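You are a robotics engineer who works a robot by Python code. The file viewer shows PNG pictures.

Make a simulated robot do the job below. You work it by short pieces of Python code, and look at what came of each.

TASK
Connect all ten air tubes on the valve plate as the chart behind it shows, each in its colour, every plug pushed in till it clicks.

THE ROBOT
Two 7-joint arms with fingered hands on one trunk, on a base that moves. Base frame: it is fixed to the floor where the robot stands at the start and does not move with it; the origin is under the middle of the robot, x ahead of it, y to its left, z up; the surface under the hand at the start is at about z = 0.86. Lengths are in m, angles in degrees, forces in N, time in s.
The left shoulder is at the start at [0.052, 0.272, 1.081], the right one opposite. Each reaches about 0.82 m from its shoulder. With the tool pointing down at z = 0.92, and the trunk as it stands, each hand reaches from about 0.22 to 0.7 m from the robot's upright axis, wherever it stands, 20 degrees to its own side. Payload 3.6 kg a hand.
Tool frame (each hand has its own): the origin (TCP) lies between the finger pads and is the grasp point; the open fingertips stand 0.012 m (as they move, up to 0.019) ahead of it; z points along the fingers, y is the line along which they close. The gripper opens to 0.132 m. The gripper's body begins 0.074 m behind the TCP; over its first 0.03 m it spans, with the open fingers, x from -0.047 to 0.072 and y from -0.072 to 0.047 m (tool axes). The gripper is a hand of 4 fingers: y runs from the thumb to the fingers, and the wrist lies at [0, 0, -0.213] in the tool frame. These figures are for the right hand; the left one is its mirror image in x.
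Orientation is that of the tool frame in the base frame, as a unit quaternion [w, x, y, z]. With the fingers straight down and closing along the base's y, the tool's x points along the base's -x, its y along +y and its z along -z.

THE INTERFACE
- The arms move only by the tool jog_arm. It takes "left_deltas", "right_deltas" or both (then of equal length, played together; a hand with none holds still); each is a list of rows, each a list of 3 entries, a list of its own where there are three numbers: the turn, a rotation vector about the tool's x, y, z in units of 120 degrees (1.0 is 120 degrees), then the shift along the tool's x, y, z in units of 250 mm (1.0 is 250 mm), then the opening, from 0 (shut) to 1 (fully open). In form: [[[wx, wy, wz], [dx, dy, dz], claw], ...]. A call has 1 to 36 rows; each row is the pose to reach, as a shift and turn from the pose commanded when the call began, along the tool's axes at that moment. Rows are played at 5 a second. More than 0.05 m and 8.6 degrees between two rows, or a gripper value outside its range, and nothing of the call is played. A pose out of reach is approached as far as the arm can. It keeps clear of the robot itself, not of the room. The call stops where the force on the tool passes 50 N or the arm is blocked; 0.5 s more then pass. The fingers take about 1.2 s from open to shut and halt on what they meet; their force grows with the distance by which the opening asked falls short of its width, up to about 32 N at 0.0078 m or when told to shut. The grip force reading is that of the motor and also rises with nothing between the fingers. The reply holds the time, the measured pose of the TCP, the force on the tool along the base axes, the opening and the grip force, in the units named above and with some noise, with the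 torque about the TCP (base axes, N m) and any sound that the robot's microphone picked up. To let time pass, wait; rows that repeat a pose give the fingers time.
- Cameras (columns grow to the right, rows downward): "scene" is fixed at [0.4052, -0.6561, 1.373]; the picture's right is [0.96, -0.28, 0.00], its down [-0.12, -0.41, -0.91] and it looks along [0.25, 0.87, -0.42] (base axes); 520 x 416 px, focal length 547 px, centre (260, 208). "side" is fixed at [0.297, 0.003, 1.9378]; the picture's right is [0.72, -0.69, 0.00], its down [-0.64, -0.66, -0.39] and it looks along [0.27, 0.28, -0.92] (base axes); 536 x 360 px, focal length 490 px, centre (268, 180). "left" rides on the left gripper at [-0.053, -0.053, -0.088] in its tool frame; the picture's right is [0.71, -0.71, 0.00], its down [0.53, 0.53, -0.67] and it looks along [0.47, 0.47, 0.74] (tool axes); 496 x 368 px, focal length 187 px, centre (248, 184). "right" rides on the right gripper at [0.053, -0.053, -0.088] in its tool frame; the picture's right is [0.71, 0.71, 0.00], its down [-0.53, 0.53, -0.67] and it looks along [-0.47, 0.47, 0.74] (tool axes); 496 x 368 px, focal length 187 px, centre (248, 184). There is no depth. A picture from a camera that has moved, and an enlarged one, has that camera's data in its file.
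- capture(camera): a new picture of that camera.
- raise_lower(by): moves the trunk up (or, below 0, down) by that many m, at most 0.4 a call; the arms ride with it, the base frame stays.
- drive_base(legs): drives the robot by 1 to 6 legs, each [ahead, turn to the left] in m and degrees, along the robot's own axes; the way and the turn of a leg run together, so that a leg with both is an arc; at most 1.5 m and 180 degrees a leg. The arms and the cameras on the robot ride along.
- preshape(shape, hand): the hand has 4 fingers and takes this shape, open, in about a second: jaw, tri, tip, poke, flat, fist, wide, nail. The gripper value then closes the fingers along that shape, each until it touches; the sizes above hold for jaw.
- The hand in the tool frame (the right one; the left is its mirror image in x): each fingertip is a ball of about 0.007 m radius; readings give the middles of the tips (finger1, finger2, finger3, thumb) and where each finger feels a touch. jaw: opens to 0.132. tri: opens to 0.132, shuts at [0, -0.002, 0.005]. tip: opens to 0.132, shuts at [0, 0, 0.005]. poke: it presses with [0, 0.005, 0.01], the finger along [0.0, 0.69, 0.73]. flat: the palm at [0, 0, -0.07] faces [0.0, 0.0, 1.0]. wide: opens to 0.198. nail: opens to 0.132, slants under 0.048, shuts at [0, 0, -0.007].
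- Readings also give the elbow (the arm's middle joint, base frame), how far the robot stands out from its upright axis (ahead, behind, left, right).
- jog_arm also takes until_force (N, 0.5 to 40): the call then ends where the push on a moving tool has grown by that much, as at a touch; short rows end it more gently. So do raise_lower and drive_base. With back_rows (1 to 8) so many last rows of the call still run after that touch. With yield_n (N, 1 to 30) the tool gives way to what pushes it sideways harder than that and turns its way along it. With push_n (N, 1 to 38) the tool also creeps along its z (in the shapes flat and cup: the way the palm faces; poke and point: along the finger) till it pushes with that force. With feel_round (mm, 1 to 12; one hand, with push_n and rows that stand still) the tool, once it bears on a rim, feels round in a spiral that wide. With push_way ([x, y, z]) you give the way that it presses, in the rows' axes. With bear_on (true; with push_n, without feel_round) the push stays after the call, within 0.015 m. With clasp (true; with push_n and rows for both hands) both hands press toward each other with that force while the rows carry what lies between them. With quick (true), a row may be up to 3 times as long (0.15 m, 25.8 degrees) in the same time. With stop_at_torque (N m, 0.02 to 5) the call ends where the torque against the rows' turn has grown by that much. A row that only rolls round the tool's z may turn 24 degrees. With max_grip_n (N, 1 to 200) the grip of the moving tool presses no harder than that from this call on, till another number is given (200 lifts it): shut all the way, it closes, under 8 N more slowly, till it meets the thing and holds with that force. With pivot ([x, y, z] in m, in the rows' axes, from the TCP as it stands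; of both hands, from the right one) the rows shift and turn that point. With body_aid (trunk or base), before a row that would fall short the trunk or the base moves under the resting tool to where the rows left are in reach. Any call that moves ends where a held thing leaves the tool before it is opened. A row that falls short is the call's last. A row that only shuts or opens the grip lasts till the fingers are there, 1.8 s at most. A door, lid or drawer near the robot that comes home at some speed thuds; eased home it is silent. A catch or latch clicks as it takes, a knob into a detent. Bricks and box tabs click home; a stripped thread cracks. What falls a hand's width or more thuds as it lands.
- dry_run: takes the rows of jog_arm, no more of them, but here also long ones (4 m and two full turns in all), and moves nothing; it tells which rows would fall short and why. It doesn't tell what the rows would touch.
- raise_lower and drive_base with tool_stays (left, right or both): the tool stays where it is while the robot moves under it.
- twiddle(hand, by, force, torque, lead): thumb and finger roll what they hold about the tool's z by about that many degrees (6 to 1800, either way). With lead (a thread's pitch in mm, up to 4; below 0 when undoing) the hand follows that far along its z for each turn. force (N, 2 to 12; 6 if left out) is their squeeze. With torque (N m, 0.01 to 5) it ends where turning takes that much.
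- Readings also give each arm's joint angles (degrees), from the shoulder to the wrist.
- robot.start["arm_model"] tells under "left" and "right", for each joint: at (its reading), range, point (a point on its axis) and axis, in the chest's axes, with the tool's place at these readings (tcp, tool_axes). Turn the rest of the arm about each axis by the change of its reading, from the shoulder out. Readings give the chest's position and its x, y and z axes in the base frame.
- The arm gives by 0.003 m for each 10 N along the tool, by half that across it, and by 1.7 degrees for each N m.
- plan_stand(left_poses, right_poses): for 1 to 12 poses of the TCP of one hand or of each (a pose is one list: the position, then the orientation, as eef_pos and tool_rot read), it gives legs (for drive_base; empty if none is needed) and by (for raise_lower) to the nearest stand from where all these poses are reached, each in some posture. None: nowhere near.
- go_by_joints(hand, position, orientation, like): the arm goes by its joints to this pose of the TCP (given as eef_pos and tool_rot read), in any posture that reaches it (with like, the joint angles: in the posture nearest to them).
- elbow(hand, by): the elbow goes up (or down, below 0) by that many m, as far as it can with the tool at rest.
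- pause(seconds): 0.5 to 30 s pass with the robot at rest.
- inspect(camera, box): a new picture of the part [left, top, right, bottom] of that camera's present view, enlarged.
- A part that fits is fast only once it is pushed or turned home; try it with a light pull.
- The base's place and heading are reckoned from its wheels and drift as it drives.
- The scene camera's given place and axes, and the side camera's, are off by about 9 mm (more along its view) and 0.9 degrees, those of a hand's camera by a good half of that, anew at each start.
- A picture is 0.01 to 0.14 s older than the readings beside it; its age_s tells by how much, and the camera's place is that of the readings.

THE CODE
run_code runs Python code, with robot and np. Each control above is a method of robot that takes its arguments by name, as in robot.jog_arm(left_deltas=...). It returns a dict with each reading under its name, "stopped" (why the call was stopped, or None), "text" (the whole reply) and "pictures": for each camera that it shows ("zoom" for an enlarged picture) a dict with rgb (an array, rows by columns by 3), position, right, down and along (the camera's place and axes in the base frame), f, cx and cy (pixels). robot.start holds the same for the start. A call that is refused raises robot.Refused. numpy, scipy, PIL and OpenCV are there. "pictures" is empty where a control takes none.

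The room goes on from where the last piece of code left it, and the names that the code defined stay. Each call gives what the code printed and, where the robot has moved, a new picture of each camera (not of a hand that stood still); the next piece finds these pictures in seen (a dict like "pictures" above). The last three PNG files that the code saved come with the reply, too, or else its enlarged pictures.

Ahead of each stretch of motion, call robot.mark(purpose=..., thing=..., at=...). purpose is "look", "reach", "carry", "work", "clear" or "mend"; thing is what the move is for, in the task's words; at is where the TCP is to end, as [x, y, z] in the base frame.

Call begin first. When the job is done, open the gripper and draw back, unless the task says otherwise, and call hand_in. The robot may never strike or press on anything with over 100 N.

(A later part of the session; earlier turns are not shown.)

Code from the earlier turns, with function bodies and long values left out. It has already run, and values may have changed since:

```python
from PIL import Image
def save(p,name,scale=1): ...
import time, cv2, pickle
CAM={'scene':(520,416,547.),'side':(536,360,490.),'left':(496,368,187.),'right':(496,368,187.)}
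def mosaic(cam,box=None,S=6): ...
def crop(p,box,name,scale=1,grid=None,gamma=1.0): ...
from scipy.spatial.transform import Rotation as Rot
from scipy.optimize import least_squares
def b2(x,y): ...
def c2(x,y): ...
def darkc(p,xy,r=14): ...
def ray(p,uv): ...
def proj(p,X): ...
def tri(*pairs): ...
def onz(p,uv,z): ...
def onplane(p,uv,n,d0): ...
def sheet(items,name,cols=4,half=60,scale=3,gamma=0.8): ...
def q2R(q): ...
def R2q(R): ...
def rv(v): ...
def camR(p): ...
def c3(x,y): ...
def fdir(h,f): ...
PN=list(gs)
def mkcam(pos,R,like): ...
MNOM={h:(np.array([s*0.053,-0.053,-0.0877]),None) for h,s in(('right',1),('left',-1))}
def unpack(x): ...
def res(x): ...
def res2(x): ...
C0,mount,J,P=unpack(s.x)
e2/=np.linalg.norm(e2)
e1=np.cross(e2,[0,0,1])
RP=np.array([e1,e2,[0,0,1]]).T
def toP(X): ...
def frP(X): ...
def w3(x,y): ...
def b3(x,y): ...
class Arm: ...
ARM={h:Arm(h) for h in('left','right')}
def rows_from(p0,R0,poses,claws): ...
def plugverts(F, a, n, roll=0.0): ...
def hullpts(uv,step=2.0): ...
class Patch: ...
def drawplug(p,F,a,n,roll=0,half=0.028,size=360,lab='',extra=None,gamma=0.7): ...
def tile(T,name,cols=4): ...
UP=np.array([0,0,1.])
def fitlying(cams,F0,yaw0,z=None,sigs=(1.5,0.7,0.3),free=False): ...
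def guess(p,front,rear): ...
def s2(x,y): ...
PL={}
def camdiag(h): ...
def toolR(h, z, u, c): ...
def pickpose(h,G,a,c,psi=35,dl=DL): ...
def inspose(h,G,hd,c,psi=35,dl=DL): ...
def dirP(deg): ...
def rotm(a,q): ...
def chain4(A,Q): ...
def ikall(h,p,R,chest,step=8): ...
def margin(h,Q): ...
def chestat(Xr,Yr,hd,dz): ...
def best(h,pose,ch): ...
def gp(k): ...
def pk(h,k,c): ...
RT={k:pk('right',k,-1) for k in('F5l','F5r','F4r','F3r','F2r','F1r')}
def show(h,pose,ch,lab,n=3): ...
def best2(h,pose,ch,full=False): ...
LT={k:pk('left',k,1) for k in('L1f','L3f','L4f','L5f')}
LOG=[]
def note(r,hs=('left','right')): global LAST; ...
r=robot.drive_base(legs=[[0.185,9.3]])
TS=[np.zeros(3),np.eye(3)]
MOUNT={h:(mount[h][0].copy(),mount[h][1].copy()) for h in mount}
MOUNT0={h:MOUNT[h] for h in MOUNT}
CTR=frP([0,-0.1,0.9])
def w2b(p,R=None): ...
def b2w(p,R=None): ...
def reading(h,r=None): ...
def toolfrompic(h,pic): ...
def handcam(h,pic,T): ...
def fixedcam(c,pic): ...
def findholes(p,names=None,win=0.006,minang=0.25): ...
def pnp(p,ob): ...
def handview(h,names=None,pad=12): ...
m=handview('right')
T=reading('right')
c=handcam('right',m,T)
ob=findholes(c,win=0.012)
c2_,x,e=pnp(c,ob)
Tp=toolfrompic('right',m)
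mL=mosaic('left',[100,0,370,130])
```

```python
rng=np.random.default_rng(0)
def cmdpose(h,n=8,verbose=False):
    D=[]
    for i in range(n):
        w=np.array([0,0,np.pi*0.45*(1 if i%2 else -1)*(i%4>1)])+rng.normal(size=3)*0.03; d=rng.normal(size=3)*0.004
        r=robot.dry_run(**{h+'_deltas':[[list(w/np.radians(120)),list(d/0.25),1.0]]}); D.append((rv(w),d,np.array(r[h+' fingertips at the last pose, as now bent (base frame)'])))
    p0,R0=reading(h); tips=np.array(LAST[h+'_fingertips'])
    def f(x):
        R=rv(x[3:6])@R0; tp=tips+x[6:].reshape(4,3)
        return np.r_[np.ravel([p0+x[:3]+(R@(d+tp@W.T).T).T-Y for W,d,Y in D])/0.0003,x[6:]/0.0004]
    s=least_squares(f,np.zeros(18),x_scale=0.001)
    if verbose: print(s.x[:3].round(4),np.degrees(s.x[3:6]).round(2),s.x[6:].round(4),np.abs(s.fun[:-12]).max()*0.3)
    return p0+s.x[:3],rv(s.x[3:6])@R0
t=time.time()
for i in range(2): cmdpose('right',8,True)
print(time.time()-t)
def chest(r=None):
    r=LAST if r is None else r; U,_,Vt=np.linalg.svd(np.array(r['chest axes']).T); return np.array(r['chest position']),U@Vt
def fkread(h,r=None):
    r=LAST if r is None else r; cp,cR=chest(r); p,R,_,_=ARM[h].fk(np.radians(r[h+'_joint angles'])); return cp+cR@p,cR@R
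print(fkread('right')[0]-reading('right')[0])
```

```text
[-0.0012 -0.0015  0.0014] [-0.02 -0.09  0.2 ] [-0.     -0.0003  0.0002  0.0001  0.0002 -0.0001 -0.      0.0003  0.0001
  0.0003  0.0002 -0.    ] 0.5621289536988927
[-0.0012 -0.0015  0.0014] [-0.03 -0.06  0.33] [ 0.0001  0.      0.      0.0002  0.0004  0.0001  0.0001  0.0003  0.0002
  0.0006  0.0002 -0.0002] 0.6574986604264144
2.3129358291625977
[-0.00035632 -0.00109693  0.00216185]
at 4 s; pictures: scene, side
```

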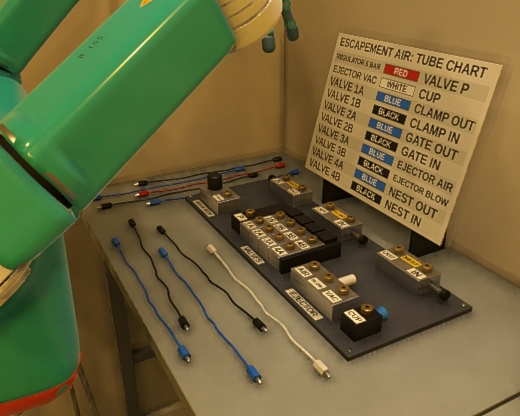

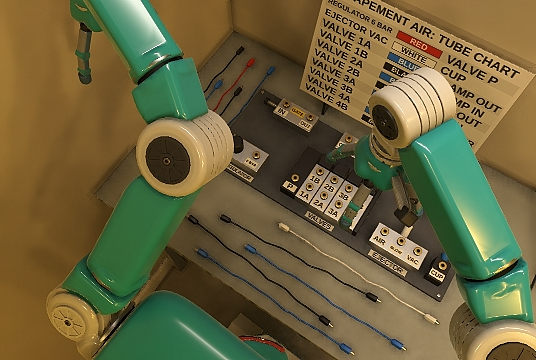

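```python
def cmdpose(h,n=8,verbose=False):
    D=[]
    for i in range(n):
        w=np.array([0,0,np.pi*0.45*(1 if i%2 else -1)*(i%4>1)])+rng.normal(size=3)*0.03; d=rng.normal(size=3); d*=0.16/np.linalg.norm(d)
        r=robot.dry_run(**{h+'_deltas':[[list(w/np.radians(120)),list(d/0.25),1.0]]}); D.append((rv(w),d,np.array(r[h+' fingertips at the last pose, as now bent (base frame)'])))
    p0,R0=reading(h); tips=np.array(LAST[h+'_fingertips'])
    def f(x):
        R=rv(x[3:6])@R0; tp=tips+x[6:].reshape(4,3)
        return np.r_[np.ravel([p0+x[:3]+(R@(d+tp@W.T).T).T-Y for W,d,Y in D])/0.0003,x[6:]/0.0004]
    s=least_squares(f,np.zeros(18),x_scale=0.001)
    if verbose: print('cmd-reading',s.x[:3].round(4),np.degrees(s.x[3:6]).round(2),'res mm',(np.abs(s.fun[:-12]).max()*0.3).round(2))
    return p0+s.x[:3],rv(s.x[3:6])@R0
t=time.time(); CMD={}
for i in range(2): CMD['right']=cmdpose('right',8,True)
print(time.time()-t)
_fh=findholes
import inspect as _i
def findholes(p,names=None,win=0.006,minang=0.25):
    out={}; H,W=p['rgb'].shape[:2]
    for k in(names or PN):
        d=P[k]-p['position']; dist=np.linalg.norm(d)
        if d@p['along']<0.02 or -d[2]/dist<minang: continue
        c=proj(p,P[k])
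        if not(30<c[0]<W-30 and 30<c[1]<H-30): continue
        n=int((win+0.009)*1e4); g=np.arange(-n,n+1)/1e4; X=P[k]+g[None,:,None]*e1+g[:,None,None]*e2
        uv=(proj(p,X)-0.5).astype(np.float32); im=cv2.remap(p['rgb'],uv[...,0],uv[...,1],cv2.INTER_LINEAR).astype(np.float32)
        gr_=np.sqrt(im[...,:2].mean(2)); t=np.arange(-68,69)/10; rr=np.hypot(t[None],t[:,None]); tm=np.clip((rr-2.6)/0.5,0,1).astype(np.float32); mk=(rr<6.0).astype(np.float32)
        S=cv2.matchTemplate(gr_,tm,cv2.TM_CCOEFF_NORMED,mask=mk); S[~np.isfinite(S)]=0
        j,i=np.unravel_index(S.argmax(),S.shape); sc=S[j,i]
        if 0<j<S.shape[0]-1 and 0<i<S.shape[1]-1:
            di=0.5*(S[j,i-1]-S[j,i+1])/(S[j,i-1]-2*sc+S[j,i+1]); dj=0.5*(S[j-1,i]-S[j+1,i])/(S[j-1,i]-2*sc+S[j+1,i])
            ring=im[j:j+137,i:i+137][(rr>4)&(rr<6)].mean(0)
            if sc>0.88 and ring[0]>1.4*ring[2]: out[k]=proj(p,P[k]+(i+di+68-n)/1e4*e1+(j+dj+68-n)/1e4*e2)
    return out
ob=findholes(c2_); print(list(ob))
VIEWS=[dict(h='right',T=CMD['right'],ob=ob,pic={k:m[k] for k in('f','cx','cy')},stand=1)]
STAND=1
def calib(verbose=True,sp=0.0004,sr=0.002):
    stands=sorted({v['stand'] for v in VIEWS}); ns=len(stands)
    def un(x):
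        mt={h:(MOUNT0[h][0]+x[6*i:6*i+3],rv(x[6*i+3:6*i+6])@MOUNT0[h][1]) for i,h in enumerate(('left','right'))}
        ts={s_:(x[12+6*i:15+6*i],rv(x[15+6*i:18+6*i])) for i,s_ in enumerate(stands)}
        return mt,ts,x[12+6*ns:].reshape(-1,6)
    def f(x):
        mt,ts,E=un(x); r=[]
        for v,e in zip(VIEWS,E):
            t_,R_=ts[v['stand']]; p=CTR+R_.T@(v['T'][0]+e[:3]-CTR-t_); R=R_.T@rv(e[3:])@v['T'][1]; mp,mR=mt[v['h']]
            c=mkcam(p+R@mp,R@mR,v['pic']); X=np.array([P[k] if isinstance(k,str) else k for k in v['ob']]); dist=np.linalg.norm(X-c['position'],axis=1)
            r.append(((proj(c,X)-np.array(list(v['ob'].values())))/(0.5+0.00012*1122/dist)[:,None]).ravel()); r.append(e[:3]/sp); r.append(e[3:]/sr)
        for i in(0,1): r.append(x[6*i:6*i+3]/np.array([0.0006,0.0006,0.0012])); r.append(x[6*i+3:6*i+6]/0.004)
        for i in range(ns): r.append(x[12+6*i:15+6*i]/np.array([0.02,0.02,0.002])); r.append(x[15+6*i:18+6*i]/np.array([0.002,0.002,0.03]))
        return np.concatenate(r)
    s=least_squares(f,np.zeros(12+6*ns+6*len(VIEWS)),x_scale=0.001,loss='soft_l1',f_scale=2)
    mt,ts,E=un(s.x); MOUNT.update(mt)
    if STAND in ts: TS[0],TS[1]=ts[STAND]
    if verbose:
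        print('mount',(s.x[:12]*1000).round(1),'stand',(s.x[12:12+6*ns]*1000).round(1),'max res',np.abs(s.fun).max().round(1)); print('last views',(E[-2:]*1000).round(1).tolist())
calib()
# ---- clearance model (plate coordinates)
BOX=[(-0.058,0.18,-0.366,0.252,0.870),(-0.031,0.02,0.127,0.22,0.900),(-0.022,0.01,0.182,0.214,0.931),(-0.033,0.10,-0.142,0.058,0.900),(0.06,0.10,-0.132,0.02,0.904),(-0.031,0.018,-0.291,-0.171,0.900),(0.018,0.048,-0.24,-0.222,0.895),(-0.031,0.035,-0.347,-0.31,0.900),
(0.122,0.17,0.076,0.18,0.900),(0.135,0.16,0.18,0.22,0.895),(0.122,0.17,-0.099,0.006,0.900),(0.135,0.16,-0.14,-0.099,0.895),(0.122,0.17,-0.303,-0.198,0.900),(0.135,0.16,-0.345,-0.303,0.895)]
PLUGGED=set()
def handspheres(h,r):
    S=[];names=[]
    f=(r-0.007)/0.066; pip=(0.036+0.023*f,-0.030-0.009*f); dip=(0.021+0.048*f,-0.005-0.007*f)
    for d in([1,0],[0,1],[-1,0],[0,-1]):
        for nm,rad,z,rr in[('tip',r,0.006,0.008),('dip',dip[0],dip[1],0.008),('mid',(dip[0]+pip[0])/2,(dip[1]+pip[1])/2,0.008),('pip',pip[0],pip[1],0.009),('prox',(pip[0]+0.031)/2,-0.053,0.009),('palm',0.034,-0.084,0.014)]:
            S.append([d[0]*rad,d[1]*rad,z,rr]);names.append(nm)
    S+=[[0,0,-0.10,0.033],[0,0,-0.15,0.035],[0,0,-0.213,0.055]];names+=['body','body','wrist']
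    c=MOUNT[h][0]-0.008*MOUNT[h][1][:,2]; S+=[[*c,0.02],[c[0]*0.6,c[1]*0.6,-0.105,0.012]];names+=['cam','cam']
    return np.array(S),names
def envdist(X,skip=()):
    X=toP(X); D=[(np.where(X[:,0]>-0.29,X[:,2]-0.860,np.hypot(X[:,2]-0.86,X[:,0]+0.29)),'table'),(0.425-X[:,1],'wall'),(0.30-X[:,0],'back')]
    for b in BOX: D.append((np.linalg.norm(np.maximum(np.c_[np.maximum(b[0]-X[:,0],X[:,0]-b[1]),np.maximum(b[2]-X[:,1],X[:,1]-b[3]),X[:,2]-b[4]],0),axis=1),'block'))
    for k in PN:
        q=toP(P[k]); top=q[2]+(0.026 if k in PLUGGED and k not in skip else 0)
        D.append((np.hypot(np.maximum(np.hypot(X[:,0]-q[0],X[:,1]-q[1])-0.008,0),np.maximum(X[:,2]-top,0)),k))
    zz=np.clip(X[:,2],0.92,1.215); xc=0.199+(zz-0.924)*0.258
    D.append((np.linalg.norm(np.c_[np.maximum(xc-X[:,0],0)*0.97,np.maximum(np.maximum(-0.27-X[:,1],X[:,1]-0.155),0),np.maximum(X[:,2]-1.215,0)],axis=1),'chart'))
    A=np.array([d for d,_ in D]); return A.min(0),[D[i][1] for i in A.argmin(0)]
def clearance(h,poses,claws,skip=()):
    worst={}
    for i,((p,R),c) in enumerate(zip(poses,claws)):
        S,nm=handspheres(h,0.007+0.066*max(c,0.05)); d,w=envdist(p+S[:,:3]@R.T,skip); d=d-S[:,3]
        for dd,ww,n_ in zip(d,w,nm):
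            if (n_ not in worst or dd<worst[n_][0]): worst[n_]=(dd,ww,i)
    return ', '.join('%s %.0f %s@%d'%(k,v[0]*1000,v[1],v[2]) for k,v in sorted(worst.items(),key=lambda kv:kv[1][0]) if v[0]<0.02) or 'clear'
def sstep(x): x=np.clip(x,0,1); return x*x*(3-2*x)
def chaikin(Pts,n=3,maxcut=0.06):
    Pts=np.array(Pts,float)
    for it in range(n):
        Q=[Pts[0]]
        for i in range(1,len(Pts)-1):
            for j in(i-1,i+1):
                d=Pts[j]-Pts[i];L=np.linalg.norm(d); Q.append(Pts[i]+d*min(0.3,maxcut/max(L,1e-9)))
        Pts=np.array(Q+[Pts[-1]])
    return Pts
def plan(start,way,Rs,claw0,claw1,g=np.zeros(3),rw=(0.,1.),cw=(0.,0.8),v=0.04,w=7.8):
    # start: world pose; way: points for the tool point g; Rs: orientations passed in turn
    Pts=chaikin([start[0]+start[1]@g]+list(way)); L=np.r_[0,np.cumsum(np.linalg.norm(np.diff(Pts,axis=0),axis=1))+1e-9*np.arange(1,len(Pts))]
    s=np.linspace(0,1,600); X=np.stack([np.interp(s*L[-1],L,Pts[:,i]) for i in range(3)],1)
    Rk=[start[1]]+(list(Rs) if isinstance(Rs,list) else [Rs]); vs=[Rot.from_matrix(b@a.T).as_rotvec() for a,b in zip(Rk[:-1],Rk[1:])]
    A=np.r_[0,np.cumsum([np.linalg.norm(x)+1e-9 for x in vs])]; fr=np.clip((s-rw[0])/(rw[1]-rw[0]),0,1); fr=(0.5*fr+0.5*sstep(fr))*A[-1]
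    RR=Rot.from_matrix(np.tile(Rk[0],(600,1,1)))
    for i,x in enumerate(vs): RR=Rot.from_rotvec(np.clip((fr-A[i])/(A[i+1]-A[i]),0,1)[:,None]*x)*RR
    RM=RR.as_matrix(); TP=X-RM@g
    mm=np.r_[0,np.cumsum(np.hypot(np.linalg.norm(np.diff(TP,axis=0),axis=1)/v,np.degrees(np.diff(fr))/w))+1e-9*np.arange(1,600)]
    n=int(np.ceil(mm[-1]+1.6)); sp=np.minimum(np.minimum(np.arange(1,n+1)*0.45,np.arange(n,0,-1)*0.33),1.0); tt=np.cumsum(sp)/sp.sum()
    si=np.interp(tt*mm[-1],mm,s); out=[]
    for x in si:
        i=min(int(x*599),598); f=x*599-i; out.append((TP[i]*(1-f)+TP[i+1]*f,rv(f*Rot.from_matrix(RM[i+1]@RM[i].T).as_rotvec())@RM[i]))
    return out,list(claw0+(claw1-claw0)*np.clip((si-cw[0])/(cw[1]-cw[0]),0,1))
def mkrows(h,poses,claws): return rows_from(*CMD[h],[w2b(*x) for x in poses],claws)
def dry(h,poses,claws):
    k=max(1,int(np.ceil(len(poses)/36))); ix=list(range(len(poses)-1,-1,-k))[::-1]
    r=robot.dry_run(**{h+'_deltas':mkrows(h,[poses[i] for i in ix],[claws[i] for i in ix])}); return r['text'].split('\n')[0]
CLAW={'left':1.,'right':1.}
def cur(h): return b2w(*CMD[h])
def report(h,r):
    print('t',r['time_s'],'stop',r['stopped'],'| F',(np.array(r[h+'_wrist_force'])@RP).round(1),'w',r[h+'_width'],'grip',r[h+'_gripper_force'],'| q',r[h+'_joint angles'],'elbow',toP(r[h+'_elbow']).round(2))
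    std={'time_s','trunk travel left (down, up)','robot x, y, heading','stands out','chest position','chest axes'}|{a+'_'+b for a in('left','right') for b in('eef_pos','tool_rot','wrist_force','torque','width','gripper_force','shape','fingertips','joint angles','elbow')}
    for l in r['text'].split('\n'):
        if l.split(':')[0] not in std: print('   >',l)
def run(h,poses,claws,quiet=False,**kw):
    for i in range(0,len(poses),36):
        pp,cc=poses[i:i+36],claws[i:i+36]
        r=robot.jog_arm(**{h+'_deltas':mkrows(h,pp,cc)},**kw); note(r); CLAW[h]=cc[-1]
        if r['stopped'] or i+36>=len(poses): break
        CMD[h]=w2b(*pp[-1])
    CMD[h]=cmdpose(h); d=cur(h)[0]-pp[-1][0]
    if not quiet: report(h,r); print('   cmd-aim mm',(d@RP*1000).round(1),'read-cmd',((reading(h)[0]-CMD[h][0])@RP*1000).round(1))
    return r
h='right'; G=PL['F5l'][0]-0.014*PL['F5l'][1]+0.001*UP; a=PL['F5l'][1]
pp=pickpose(h,G+0.035*UP-0.01*a,a,-1,35,0.0155)
poses,claws=plan(cur(h),[(cur(h)[0]+pp[0])/2+np.array([0,-0.04,0]),pp[0]+0.05*UP-0.02*a,pp[0]],pp[1],1,0.232,rw=(0,0.9))
print(len(poses),clearance(h,poses,claws),dry(h,poses,claws),np.degrees(Rot.from_matrix(pp[1]@cur(h)[1].T).magnitude()))
print(best2(h,w2b(*pp),chest(),True))
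```

```text
cmd-reading [-0.0013 -0.0017  0.0013] [ 0.04 -0.1   0.11] res mm 0.6
cmd-reading [-0.0014 -0.0015  0.0013] [ 0.02 -0.04  0.04] res mm 0.61
4.726249933242798
['REG', 'GIN', 'GOUT', 'COUT', 'CIN']
mount [ 0.   0.   0.   0.   0.   0.  -0.  -0.   0.2  0.1  0.1  0.1] stand [-4.8  1.   0.6 -0.   0.   2.3] max res 0.3
last views [[0.0, -0.0, -0.0, 0.0, -0.0, -0.0]]
15 clear every row is in reach 68.30373363050836
(47, array([ 88,  24, -94,  93, 107, -15,  22]), array([-0.17, -0.44,  1.15]))
at 4 s; pictures: scene, side
```

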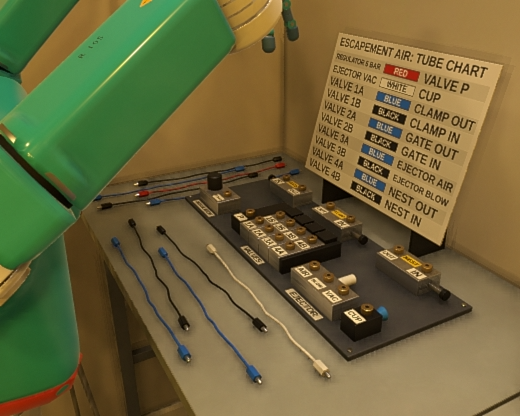

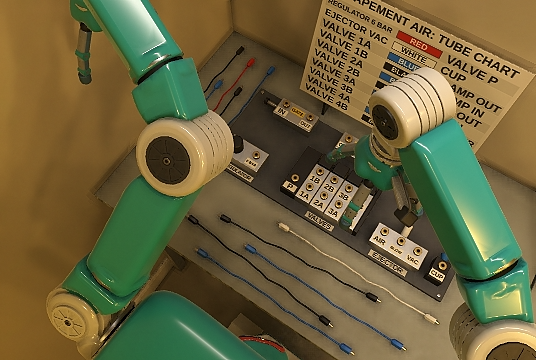

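```python
def rect(p,X0,n):
    g=np.arange(-n,n+1)/1e4; X=X0+g[None,:,None]*e1+g[:,None,None]*e2
    uv=(proj(p,X)-0.5).astype(np.float32); return cv2.remap(p['rgb'],uv[...,0],uv[...,1],cv2.INTER_LINEAR).astype(np.float32)
t_=np.arange(-68,69)/10; rr=np.hypot(t_[None],t_[:,None])
prof=[]
for k in('1A','4B','AIR','COUT','GIN'):
    im=rect(c2_,P[k],90); g=np.sqrt(im[...,:2].mean(2)); t2=np.arange(-90,91)/10; r2=np.hypot(t2[None],t2[:,None])
    pr=np.array([g[(r2>=a)&(r2<a+0.3)].mean() for a in np.arange(0,9,0.3)]); print(k,pr.round(1),im[(r2>4.5)&(r2<6)].mean(0)); prof.append((pr-pr[:5].mean())/(pr[16:20].mean()-pr[:5].mean()))
TM=np.interp(rr,np.arange(0,9,0.3)+0.15,np.mean(prof,0)).astype(np.float32); MK=(rr<6.0).astype(np.float32)
def findholes(p,names=None,win=0.006,minang=0.25,th=0.9,verbose=False):
    out={}; H,W=p['rgb'].shape[:2]
    for k in(names or PN):
        if k in PLUGGED: continue
        d=P[k]-p['position']; dist=np.linalg.norm(d)
        if d@p['along']<0.02 or -d[2]/dist<minang: continue
        c=proj(p,P[k])
        if not(30<c[0]<W-30 and 30<c[1]<H-30): continue
        n=int((win+0.009)*1e4); im=rect(p,P[k],n); gr_=np.sqrt(im[...,:2].mean(2))
        S=cv2.matchTemplate(gr_,TM,cv2.TM_CCOEFF_NORMED,mask=MK); S[~np.isfinite(S)]=0
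        j,i=np.unravel_index(S.argmax(),S.shape); sc=S[j,i]
        if verbose: print(k,round(float(sc),2),end='; ')
        if 0<j<S.shape[0]-1 and 0<i<S.shape[1]-1:
            di=0.5*(S[j,i-1]-S[j,i+1])/(S[j,i-1]-2*sc+S[j,i+1]); dj=0.5*(S[j-1,i]-S[j+1,i])/(S[j-1,i]-2*sc+S[j+1,i])
            ring=im[j:j+137,i:i+137][(rr>4)&(rr<6)].mean(0)
            if sc>th and ring[0]>1.4*ring[2]: out[k]=proj(p,P[k]+(i+di+68-n)/1e4*e1+(j+dj+68-n)/1e4*e2)
    return out
ob=findholes(c2_,verbose=True); print(len(ob),pnp(c2_,ob)[1:]); VIEWS[0]['ob']=ob; calib()
```

```text
1A [ 5.   5.1  5.   5.   4.9  4.9  4.9  4.9  4.7  4.5  5.6  8.3 10.4 11.1
 11.1 11.3 11.5 11.5 11.5 11.5 11.5 11.5 11.5 11.4 11.3 11.1 11.2 11.4
 11.5 11. ] [150.85172 110.93287  48.12205]
4B [ 5.7  5.6  5.6  5.6  5.6  5.6  5.6  5.6  5.4  5.2  6.1  8.9 11.4 12.1
 12.1 12.3 12.5 12.4 12.4 12.4 12.4 12.4 12.4 12.4 12.4 12.3 12.  11.7
 11.6 11.4] [176.45422  132.42189   59.447315]
AIR [ 6.2  6.2  6.3  6.3  6.3  6.3  6.3  6.3  6.2  6.   6.3  9.  11.8 12.8
 13.8 14.6 14.6 14.6 14.6 14.6 14.6 14.6 14.6 14.6 14.6 13.9 12.6 11.8
 12.1 12.4] [235.4882  189.94264  98.28214]
COUT [ 5.5  5.4  5.4  5.3  5.3  5.3  5.2  5.   4.8  5.1  6.6  8.8 10.4 10.8
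 10.5 10.2 10.2 10.3 10.3 10.3 10.3 10.3 10.3 10.2 10.1 10.3 10.6 10.8
 10.7 10.2] [125.78743  85.464    29.71969]
GIN [ 5.2  5.2  5.1  5.1  5.1  5.   4.8  4.7  4.7  5.4  6.8  8.5  9.7 10.1
 10.1 10.   9.9  9.8  9.9  9.9  9.9  9.9  9.8  9.8  9.8 10.  10.3 10.4
 10.4 10.2] [117.92575   77.6369    24.888731]
REG 0.98; GIN 0.98; GOUT 0.98; COUT 0.98; CIN 0.97; NOUT 0.99; NIN 0.49; P 1.0; 1A 1.0; 2A 0.99; 3A 0.99; 4A 0.99; 1B 0.99; 2B 0.99; 3B 0.99; 4B 0.99; AIR 0.98; BLOW 0.98; VAC 0.98; CUP 0.98; 19 (array([ 2.26515230e-04, -8.49042398e-05,  3.25575431e-04, -8.17423463e-05,
        7.65606001e-04, -6.24697757e-05]), np.float64(0.2597098471380832))
mount [ 0.   0.   0.   0.   0.   0.  -0.  -0.   0.3 -0.4 -0.2  0.1] stand [-4.7  1.3  0.8 -0.2  0.1  2.3] max res 0.4
last views [[0.0, -0.0, -0.0, 0.2, -0.1, -0.0]]
at 4 s; pictures: none, as the robot has not moved
```

```python
h='right'; G=PL['F5l'][0]-0.014*PL['F5l'][1]+0.001*UP; a=PL['F5l'][1]
pp=pickpose(h,G+0.03*UP-0.005*a,a,-1,35,0.0155)
poses,claws=plan(cur(h),[(cur(h)[0]+pp[0])/2+np.array([0,-0.04,0]),pp[0]+0.05*UP-0.02*a,pp[0]],pp[1],1,0.235,rw=(0,0.9))
def mark(purpose,thing,p): robot.mark(purpose=purpose,thing=thing,at=[round(float(x),3) for x in w2b(p)])
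mark('reach','white tube, first plug',pickpose(h,G,a,-1)[0])
r=run(h,poses,claws); print(r['right_fingertips'])
```

```text
t 8.0 stop None | F [-0.3 -0.1  0.5] w 0.0311 grip 0.0 | q [77.9, 23.1, -81.9, 92.5, 91.8, -26.0, 28.5] elbow [-0.18 -0.45  1.1 ]
   > right joints allow a turn about the tool's z of: [190.0, -200.0]
   cmd-aim mm [-0.1 -0.3 -0.3] read-cmd [ 0.6  0.7 -0.1]
[[0.0222, -0.0004, 0.0052], [-0.0004, 0.0222, 0.0049], [-0.0227, -0.0007, 0.0055], [-0.0005, -0.022, 0.0045]]
at 8 s; pictures: scene, right, side
```

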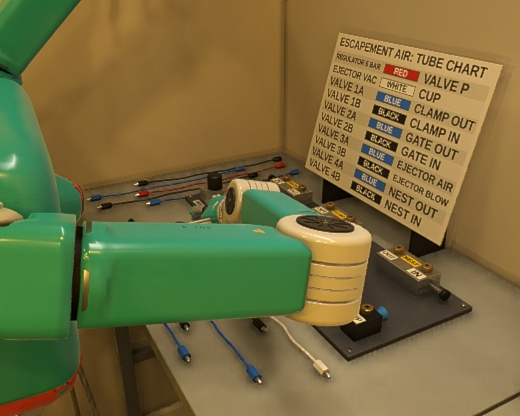

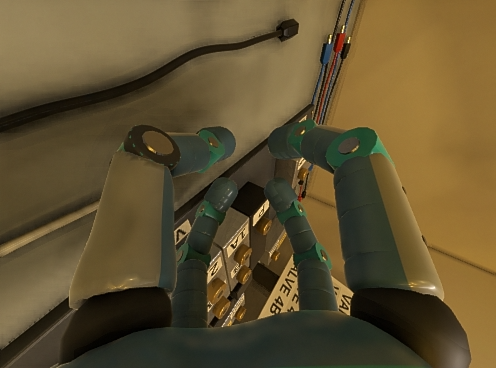

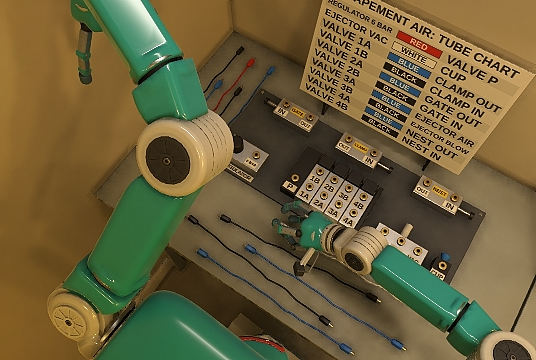

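```python
def zoomat(c,X,half=0.04):
    # one sharp enlarged picture round the world point X, with the calibrated pose
    W,H,f=CAM[c]; like=dict(f=f,cx=W/2,cy=H/2)
    cam=(lambda pic:fixedcam(c,pic)) if c in('scene','side') else (lambda pic:handcam(c,pic,CMD[c]))
    p=cam(like); u=proj(p,X); r=half*f/((X-p['position'])@p['along']); hw=max(W/12,r*W/H); hh=hw*H/W
    hw=min(hw,W/2);hh=min(hh,H/2); u=np.array([np.clip(u[0],hw,W-hw),np.clip(u[1],hh,H-hh)])
    z=robot.inspect(camera=c,box=[int(max(0,u[0]-hw)),int(max(0,u[1]-hh)),int(min(W,u[0]+hw+0.5)),int(min(H,u[1]+hh+0.5))])['pictures']['zoom']
    z=dict(z); z['rgb']=np.asarray(z['rgb']).astype(np.uint8); return cam(z)
def tipsW(h):
    p,R=cur(h); return p+np.array(LAST[h+'_fingertips'])@R.T
def overlay(p,pts=(),balls=(),scale=2,gamma=0.75,plugs=()):
    im=cv2.resize((255*(p['rgb']/255.)**gamma).astype(np.uint8),None,fx=scale,fy=scale,interpolation=cv2.INTER_CUBIC)
    for X in pts: cv2.drawMarker(im,tuple(int(v) for v in proj(p,X)*scale),(255,0,255),cv2.MARKER_CROSS,10,1)
    for X in balls: cv2.circle(im,tuple(int(v) for v in proj(p,X)*scale),int(0.007*scale*p['f']/((X-p['position'])@p['along'])),(255,255,0),1)
    for pl in plugs:
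        for V in plugverts(*pl):
            for q in hullpts(proj(p,V)*scale,5)[0]: cv2.circle(im,(int(q[0]),int(q[1])),1,(0,255,0),-1)
    return im
z=zoomat('side',cur(h)[0],0.05); Image.fromarray(overlay(z,balls=tipsW(h),plugs=[(*PL['F5l'],UP)])).save('a.png')
m=mosaic('right',[170,90,330,330]); c=handcam(h,m,CMD[h]); ob=findholes(c,verbose=True); print(ob)
im=overlay(c,pts=[P[k] for k in('P','1A','1B','2A','2B','REG','GIN','GOUT','3A','3B')],balls=tipsW(h),scale=1,plugs=[(*PL['F5l'],UP),(*PL['F4l'],UP)]); Image.fromarray(im[50:2000,900:2100]).resize((780,1267)).save('b.png')
```

```text
1A 0.89; 2A 0.86; 3A 0.52; {}
at 8 s; pictures: a.png, b.png
```

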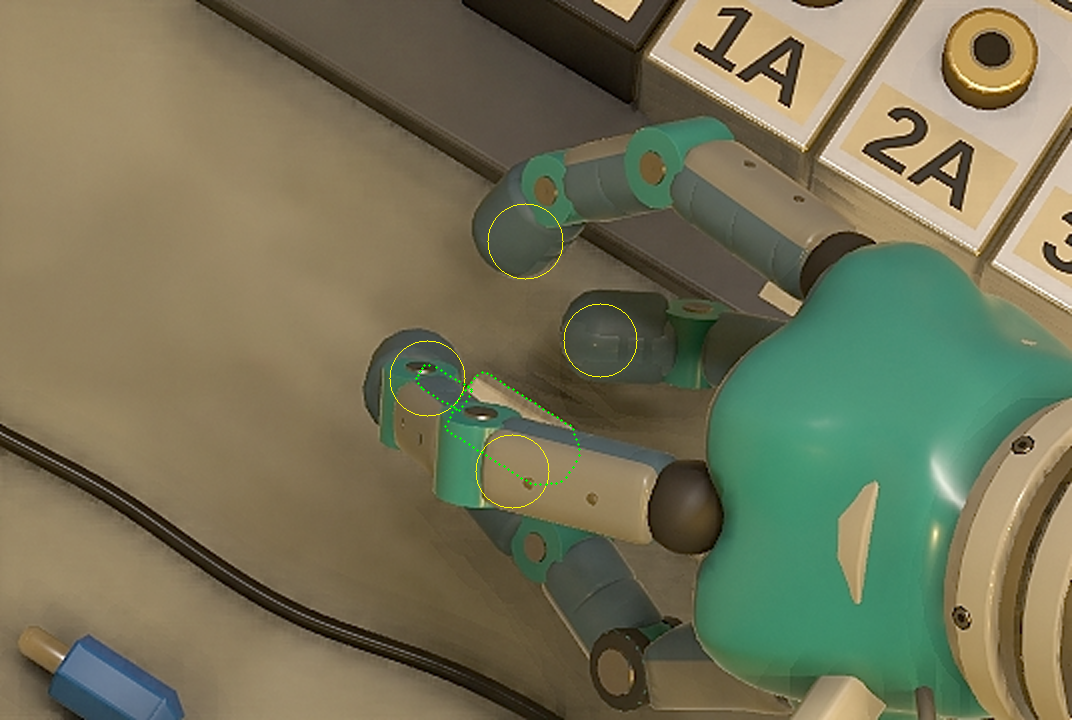

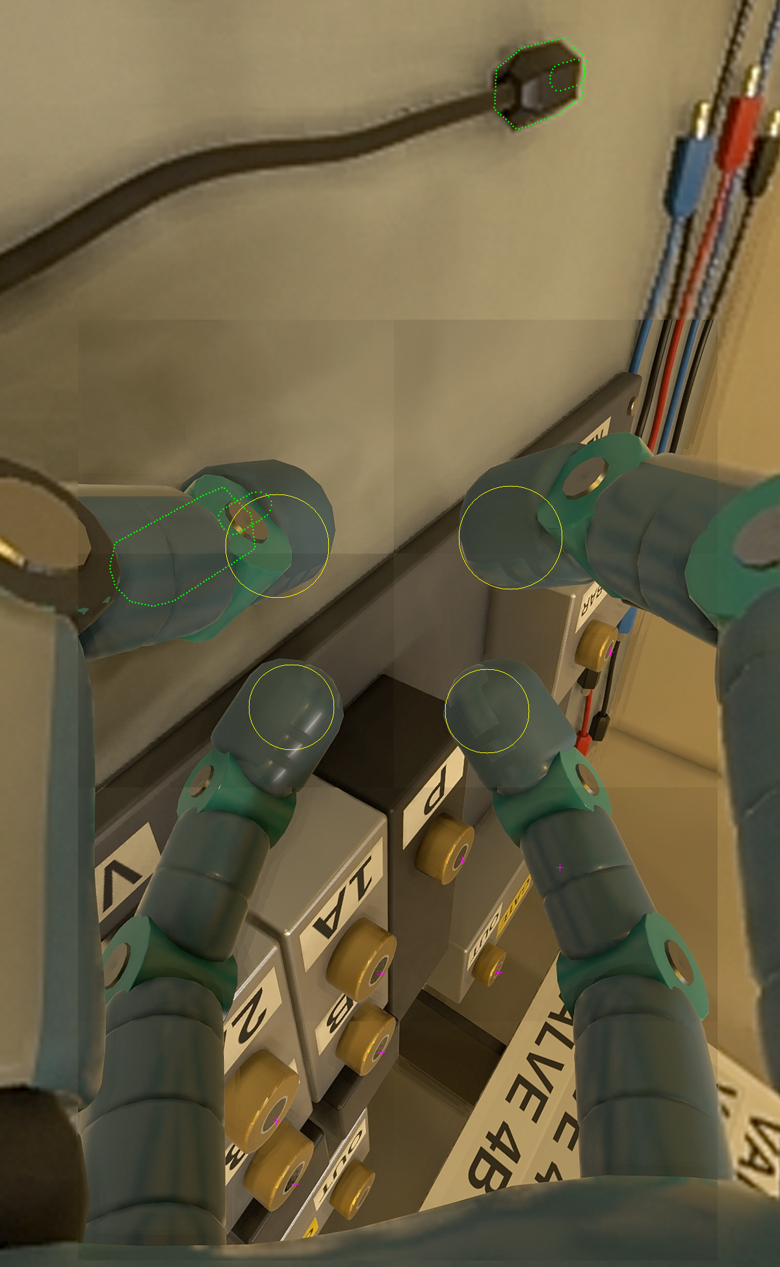

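```python
def toolcam(h,pic): return mkcam(MOUNT[h][0],MOUNT[h][1],pic)
tc=toolcam('right',m)
def hb(x,y): return (900+x/0.65,50+y/0.65)
for nm,uv,n,d in[('f1DIP',hb(586,476),[0,-1,0],0.007),('f2DIP',hb(588,779),[1,0,0],0.007),('f2PIP',hb(678,962),[1,0,0],0.0078),('f3DIP',hb(203,781),[0,-1,0],0.007),('f3PIP',hb(116,965),[0,-1,0],0.0078),('thDIP',hb(246,521),[1,0,0],0.007),('thPIP',(152*6,141*6),[1,0,0],0.0085),('f1PIP',(348*6,146.5*6),[0,-1,0],0.0078)]:
    print(nm,onplane(tc,uv,n,d).round(4))
p,R=cur('right')
for nm,uv,n,d in[('f2DIP',(546,190),[1,0,0],0.007),('f2PIP',(653,168),[1,0,0],0.0078),('thDIP',(536,547),[1,0,0],0.007),('thPIP',(617,674),[1,0,0],0.0085)]:
    nn=R@np.array(n,float); print(nm,((onplane(z,np.array(uv)/2,nn,p@nn+d)-p)@R).round(4))
ob=findholes(c,minang=0.15,th=0.8,verbose=True,win=0.003)
for k in ob: print(k,(ob[k]-proj(c,P[k])).round(1))
```

```text
f1DIP [ 0.0358 -0.007  -0.0063]
f2DIP [ 0.007   0.0359 -0.0059]
f2PIP [ 0.0078  0.0455 -0.0328]
f3DIP [-0.0348 -0.007  -0.0065]
f3PIP [-0.0455 -0.0078 -0.0327]
thDIP [ 0.007  -0.0308 -0.0095]
thPIP [ 0.0085 -0.0491 -0.0343]
f1PIP [ 0.0461 -0.0078 -0.0331]
f2DIP [ 0.007   0.0358 -0.0068]
f2PIP [ 0.0078  0.0464 -0.0335]
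thDIP [ 0.007  -0.031  -0.0102]
thPIP [ 0.0085 -0.0478 -0.0341]
REG 0.8; P 0.85; 1A 0.89; 2A 0.86; 3A 0.52; 1B 0.82; 2B 0.8; 3B 0.48; REG [-2.3 -2.4]
P [-3.5 -4.3]
1A [-3.5 -6.1]
2A [ -3.2 -10.3]
1B [-2.6 -5.8]
at 8 s; pictures: none, as the robot has not moved
```

```python
VIEWS.append(dict(h='right',T=CMD['right'],ob=ob,pic={k:m[k] for k in('f','cx','cy')},stand=STAND)); calib()
def handspheres(h,r):
    S=[];names=[]; k=[0.007,0.0222,0.073]
    pip=(np.interp(r,k,[0.039,0.046,0.059]),np.interp(r,k,[-0.029,-0.033,-0.039])); dip=(np.interp(r,k,[0.022,0.0355,0.069]),np.interp(r,k,[-0.004,-0.0063,-0.012]))
    for d in([1,0],[0,1],[-1,0],[0,-1]):
        for nm,rad,z,rr in[('tip',r,0.005,0.007),('dip',dip[0],dip[1],0.007),('mid',(dip[0]+pip[0])/2,(dip[1]+pip[1])/2,0.008),('pip',pip[0],pip[1],0.009),('prox',(pip[0]+0.033)/2,-0.053,0.009),('palm',0.034,-0.084,0.014)]:
            S.append([d[0]*rad,d[1]*rad,z,rr]);names.append(nm)
    S+=[[0,0,-0.10,0.033],[0,0,-0.15,0.035],[0,0,-0.213,0.055]];names+=['body','body','wrist']
    c=MOUNT[h][0]-0.008*MOUNT[h][1][:,2]; S+=[[*c,0.02],[c[0]*0.6,c[1]*0.6,-0.105,0.012]];names+=['cam','cam']
    return np.array(S),names
PSI=40
G=PL['F5l'][0]-0.016*PL['F5l'][1]; G[2]=0.867; a=PL['F5l'][1]
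pp=pickpose(h,G,a,-1,PSI,0.0157)
poses,claws=plan(cur(h),[pp[0]+0.016*UP,pp[0]+0.003*UP],pp[1],CLAW[h],CLAW[h],rw=(0,0.6),v=0.008,w=2)
poses+=[(pp[0]+dz*UP,pp[1]) for dz in np.arange(0.0023,-0.004,-0.0007)]; claws+=[CLAW[h]]*(len(poses)-len(claws))
print(len(poses),clearance(h,poses,claws))
r=run(h,poses,claws,until_force=3); print(r['right_fingertips'],toP(tipsW(h)).round(4))
z=zoomat('side',G,0.03); Image.fromarray(overlay(z,balls=tipsW(h),plugs=[(*PL['F5l'],UP)])).save('a.png')
z=zoomat('right',G,0.03); Image.fromarray(overlay(z,balls=tipsW(h),plugs=[(*PL['F5l'],UP)])).save('b.png')
```

```text
mount [ 0.   0.   0.   0.   0.   0.   0.2  0.4  0.4 -0.8 -0.8 -0.5] stand [-4.7  2.1  0.4  0.4 -0.5  2.3] max res 1.0
last views [[0.1, 0.1, -0.3, 0.5, 0.2, -0.6], [-0.1, -0.1, 0.3, -0.7, -0.5, 0.2]]
16 tip -3 table@15, dip -3 table@15, mid 1 table@15, pip 3 block@15, prox 17 block@15
t 11.8 stop stopped in row 16 (right hand): the force on the tool changed by as much as was asked; the commanded pose now lies on the row's line, as far along as the tool got | F [ 0.3 -0.8  3.2] w 0.0311 grip 0.0 | q [78.4, 19.5, -84.4, 88.3, 89.7, -28.1, 30.0] elbow [-0.17 -0.43  1.09]
   > right_touch: [-, -, [-0.026, -0.0036, 0.0088], [-0.0044, -0.0224, 0.0122]]
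   > right joints allow a turn about the tool's z of: [140.0, -200.0]
   > stopped in row 16 (right hand): the force on the tool changed by as much as was asked; the commanded pose now lies on the row's line, as far along as the tool got
   cmd-aim mm [0.1 0.1 2. ] read-cmd [0.6 0.3 1.4]
[[0.0222, -0.0004, 0.0052], [-0.0004, 0.0222, 0.0049], [-0.0205, 0.0001, 0.0052], [0.0003, -0.0216, 0.0049]] [[-1.163e-01  1.870e-02  8.894e-01]
 [-8.430e-02  1.820e-02  8.896e-01]
 [-8.590e-02 -8.000e-04  8.666e-01]
 [-1.160e-01 -1.100e-03  8.663e-01]]
at 12 s; pictures: scene, right, side, a.png, b.png
```

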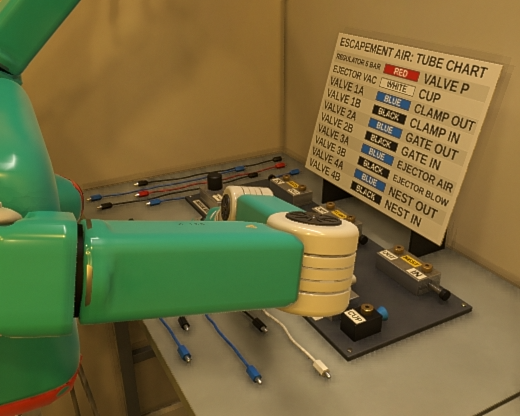

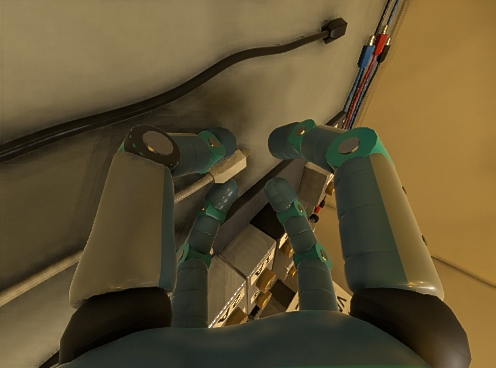

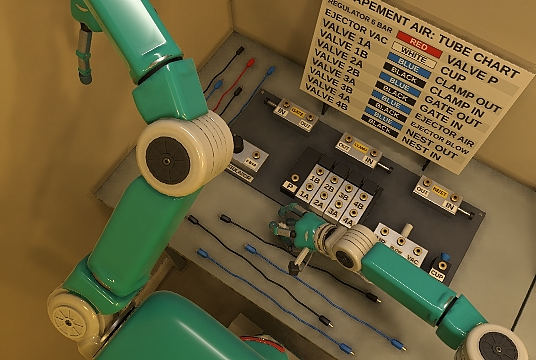

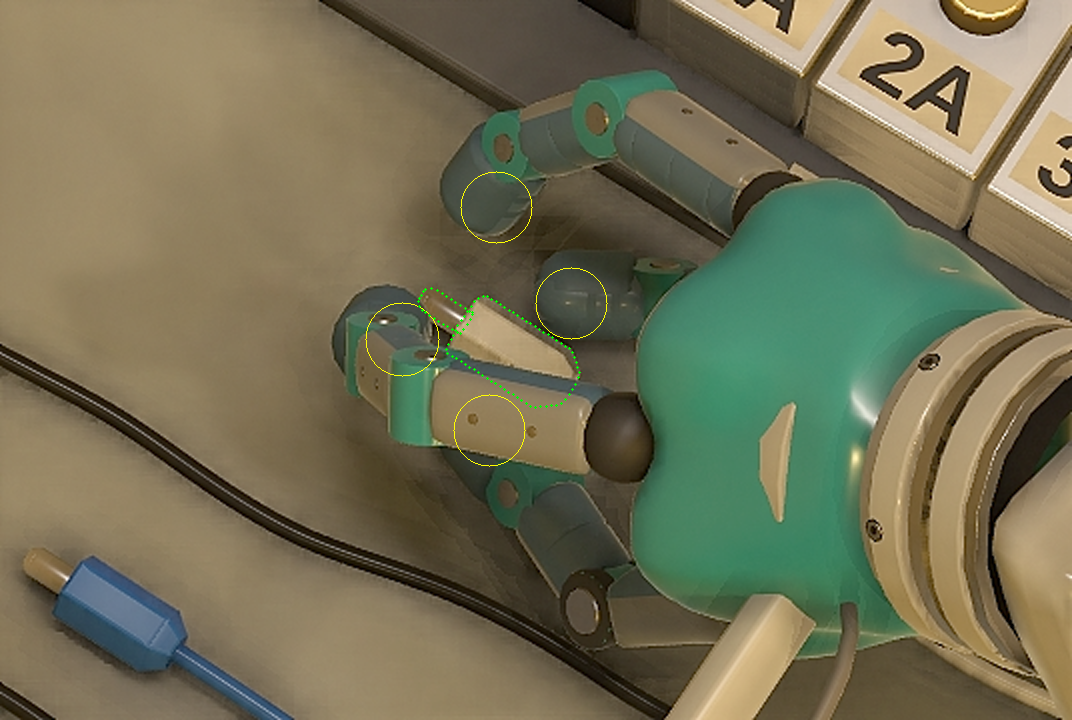

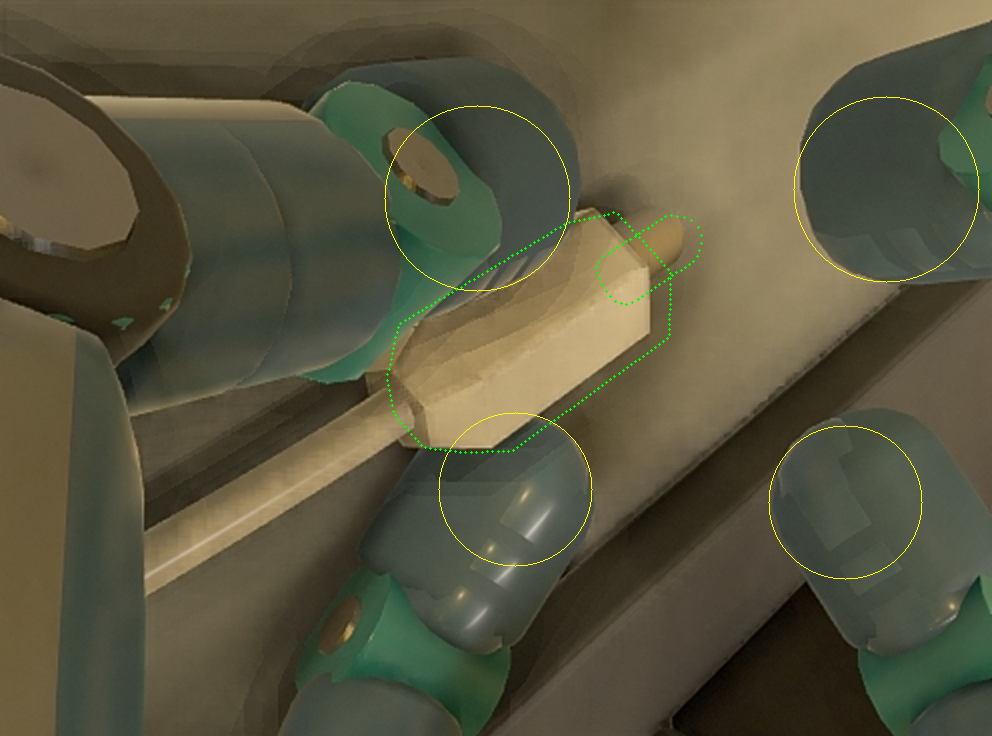

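```python
p,R=cur(h)
r=run(h,[(p-0.0005*UP,R),(p-0.001*UP,R),(p-0.001*UP,R),(p-0.001*UP,R)],[0.15,0,0,0],max_grip_n=20); print(r['right_fingertips'],toP(tipsW(h)).round(4))
z=zoomat('side',G,0.03); Image.fromarray(overlay(z,balls=tipsW(h),plugs=[(*PL['F5l'],UP)])).save('a.png')
z=zoomat('right',G,0.03); Image.fromarray(overlay(z,balls=tipsW(h),plugs=[(*PL['F5l'],UP)])).save('b.png')
```

```text
t 13.3 stop None | F [ 1.3 -1.3  3.8] w 0.0 grip 18.1 | q [78.3, 19.6, -84.3, 88.4, 89.7, -28.0, 29.8] elbow [-0.17 -0.43  1.09]
   > left_mean force: [-0.08, -0.32, -0.12]
   > right_mean force: [0.43, -0.87, 2.45]
   > right_touch: [-, -, [-0.014, -0.004, 0.011], [-0.0035, -0.0103, 0.0103]]
   > right joints allow a turn about the tool's z of: [140.0, -200.0]
   cmd-aim mm [ 0.3 -0.2  0.2] read-cmd [-0.7  0.4  2.7]
[[0.0066, -0.0004, 0.0072], [-0.0003, 0.0076, 0.0076], [-0.0163, 0.0001, 0.0102], [0.0002, -0.0098, 0.0077]] [[-0.105   0.0129  0.8788]
 [-0.0945  0.0136  0.8792]
 [-0.0886  0.0049  0.8648]
 [-0.1072  0.0061  0.87  ]]
at 13 s; pictures: scene, right, side, a.png, b.png
```

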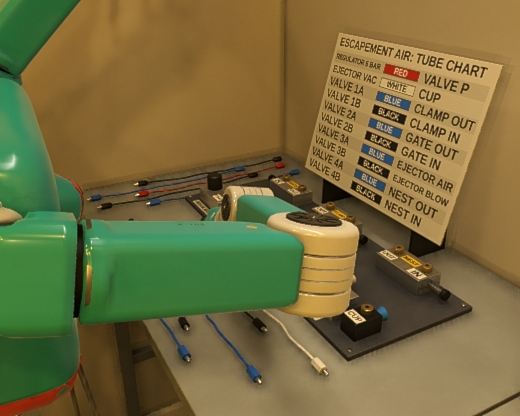

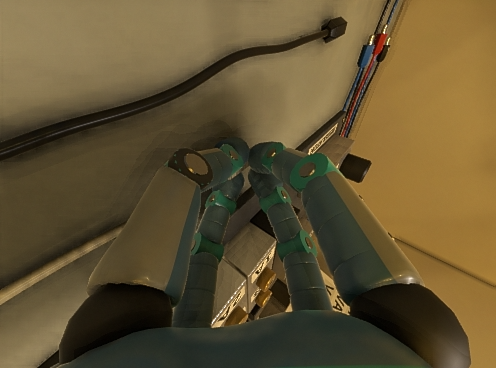

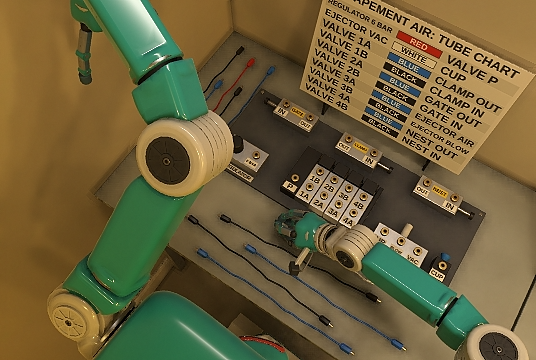

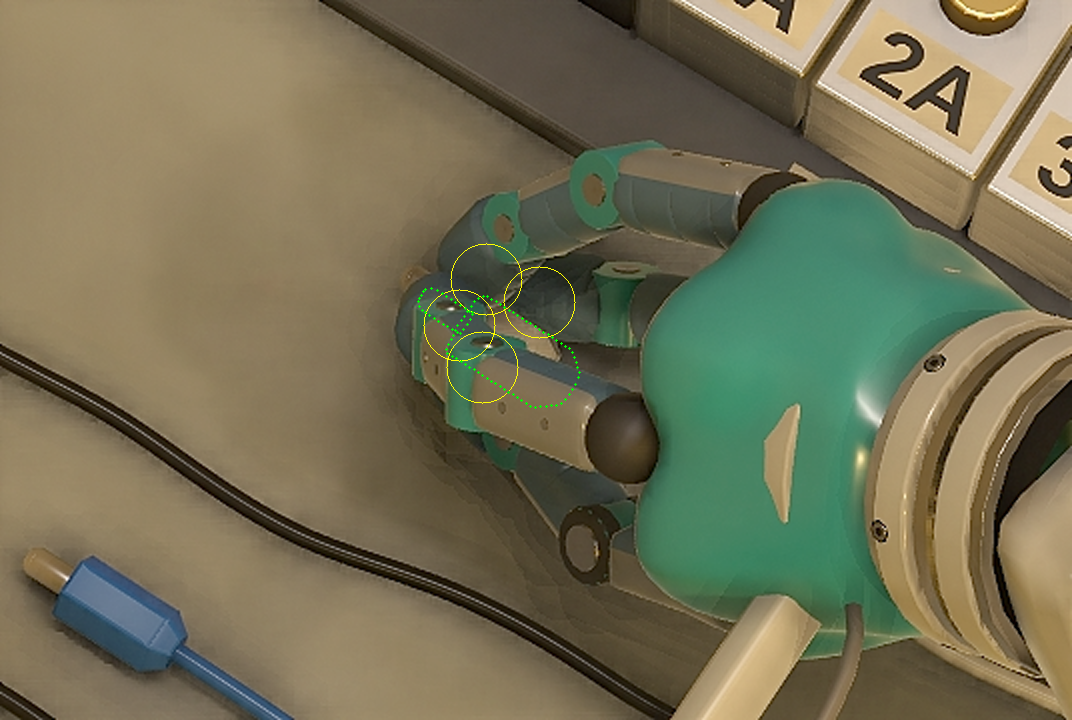

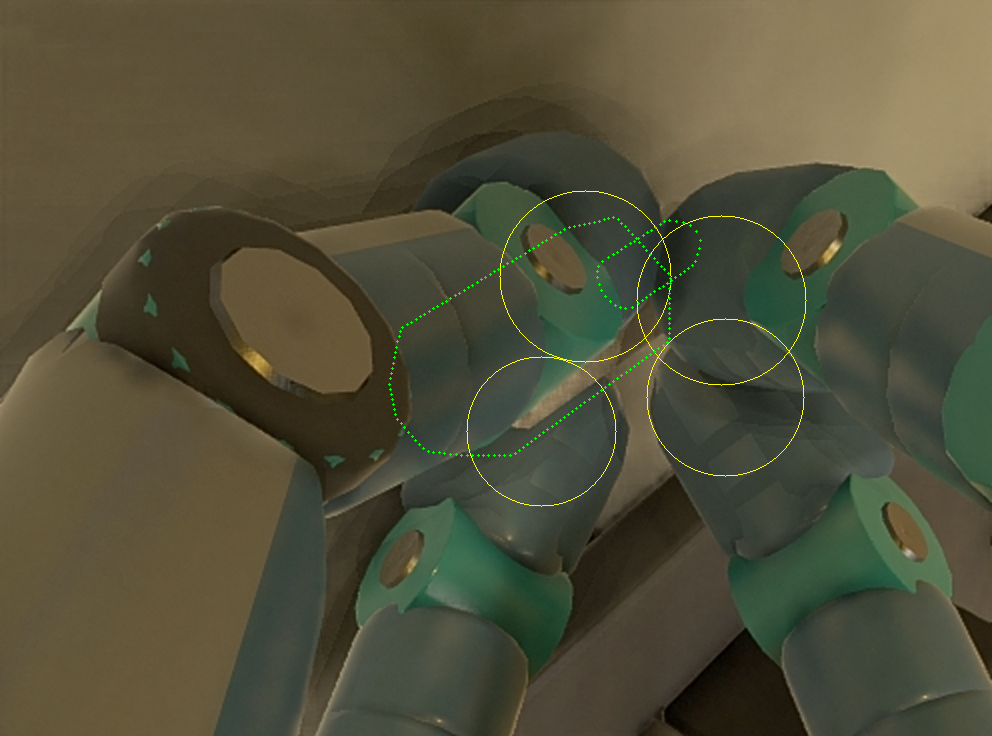

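```python
p,R=cur(h)
mark('carry','white tube, first plug',P['VAC']+0.02*UP)
r=run(h,[(p+dz*UP,R) for dz in(0.002,0.006,0.012,0.018,0.022)],[0]*5); print(r['right_fingertips'],toP(tipsW(h)).round(4))
z=zoomat('side',G+0.02*UP,0.03); Image.fromarray(overlay(z,balls=tipsW(h))).save('a.png')
z=zoomat('right',G+0.02*UP,0.04); Image.fromarray(overlay(z,balls=tipsW(h))).save('b.png')
```

```text
t 14.8 stop None | F [ 0.2 -1.3  0.3] w 0.0 grip 9.1 | q [80.2, 20.6, -83.0, 90.2, 89.9, -29.5, 31.8] elbow [-0.17 -0.43  1.1 ]
   > right_touch: [-, -, [-0.012, -0.0028, 0.0091], [-0.0021, -0.0087, 0.0098]]
   > right joints allow a turn about the tool's z of: [190.0, -200.0]
   cmd-aim mm [-0.2  0.5 -0.3] read-cmd [ 0.3 -0.8  0.3]
[[0.0059, 0.0006, 0.006], [-0.0006, 0.0038, 0.0047], [-0.0136, 0.0, 0.0088], [-0.0005, -0.0088, 0.0068]] [[-0.1041  0.0125  0.9015]
 [-0.0973  0.01    0.9005]
 [-0.0908  0.0054  0.8888]
 [-0.1063  0.006   0.8924]]
at 15 s; pictures: scene, right, side, a.png, b.png
```

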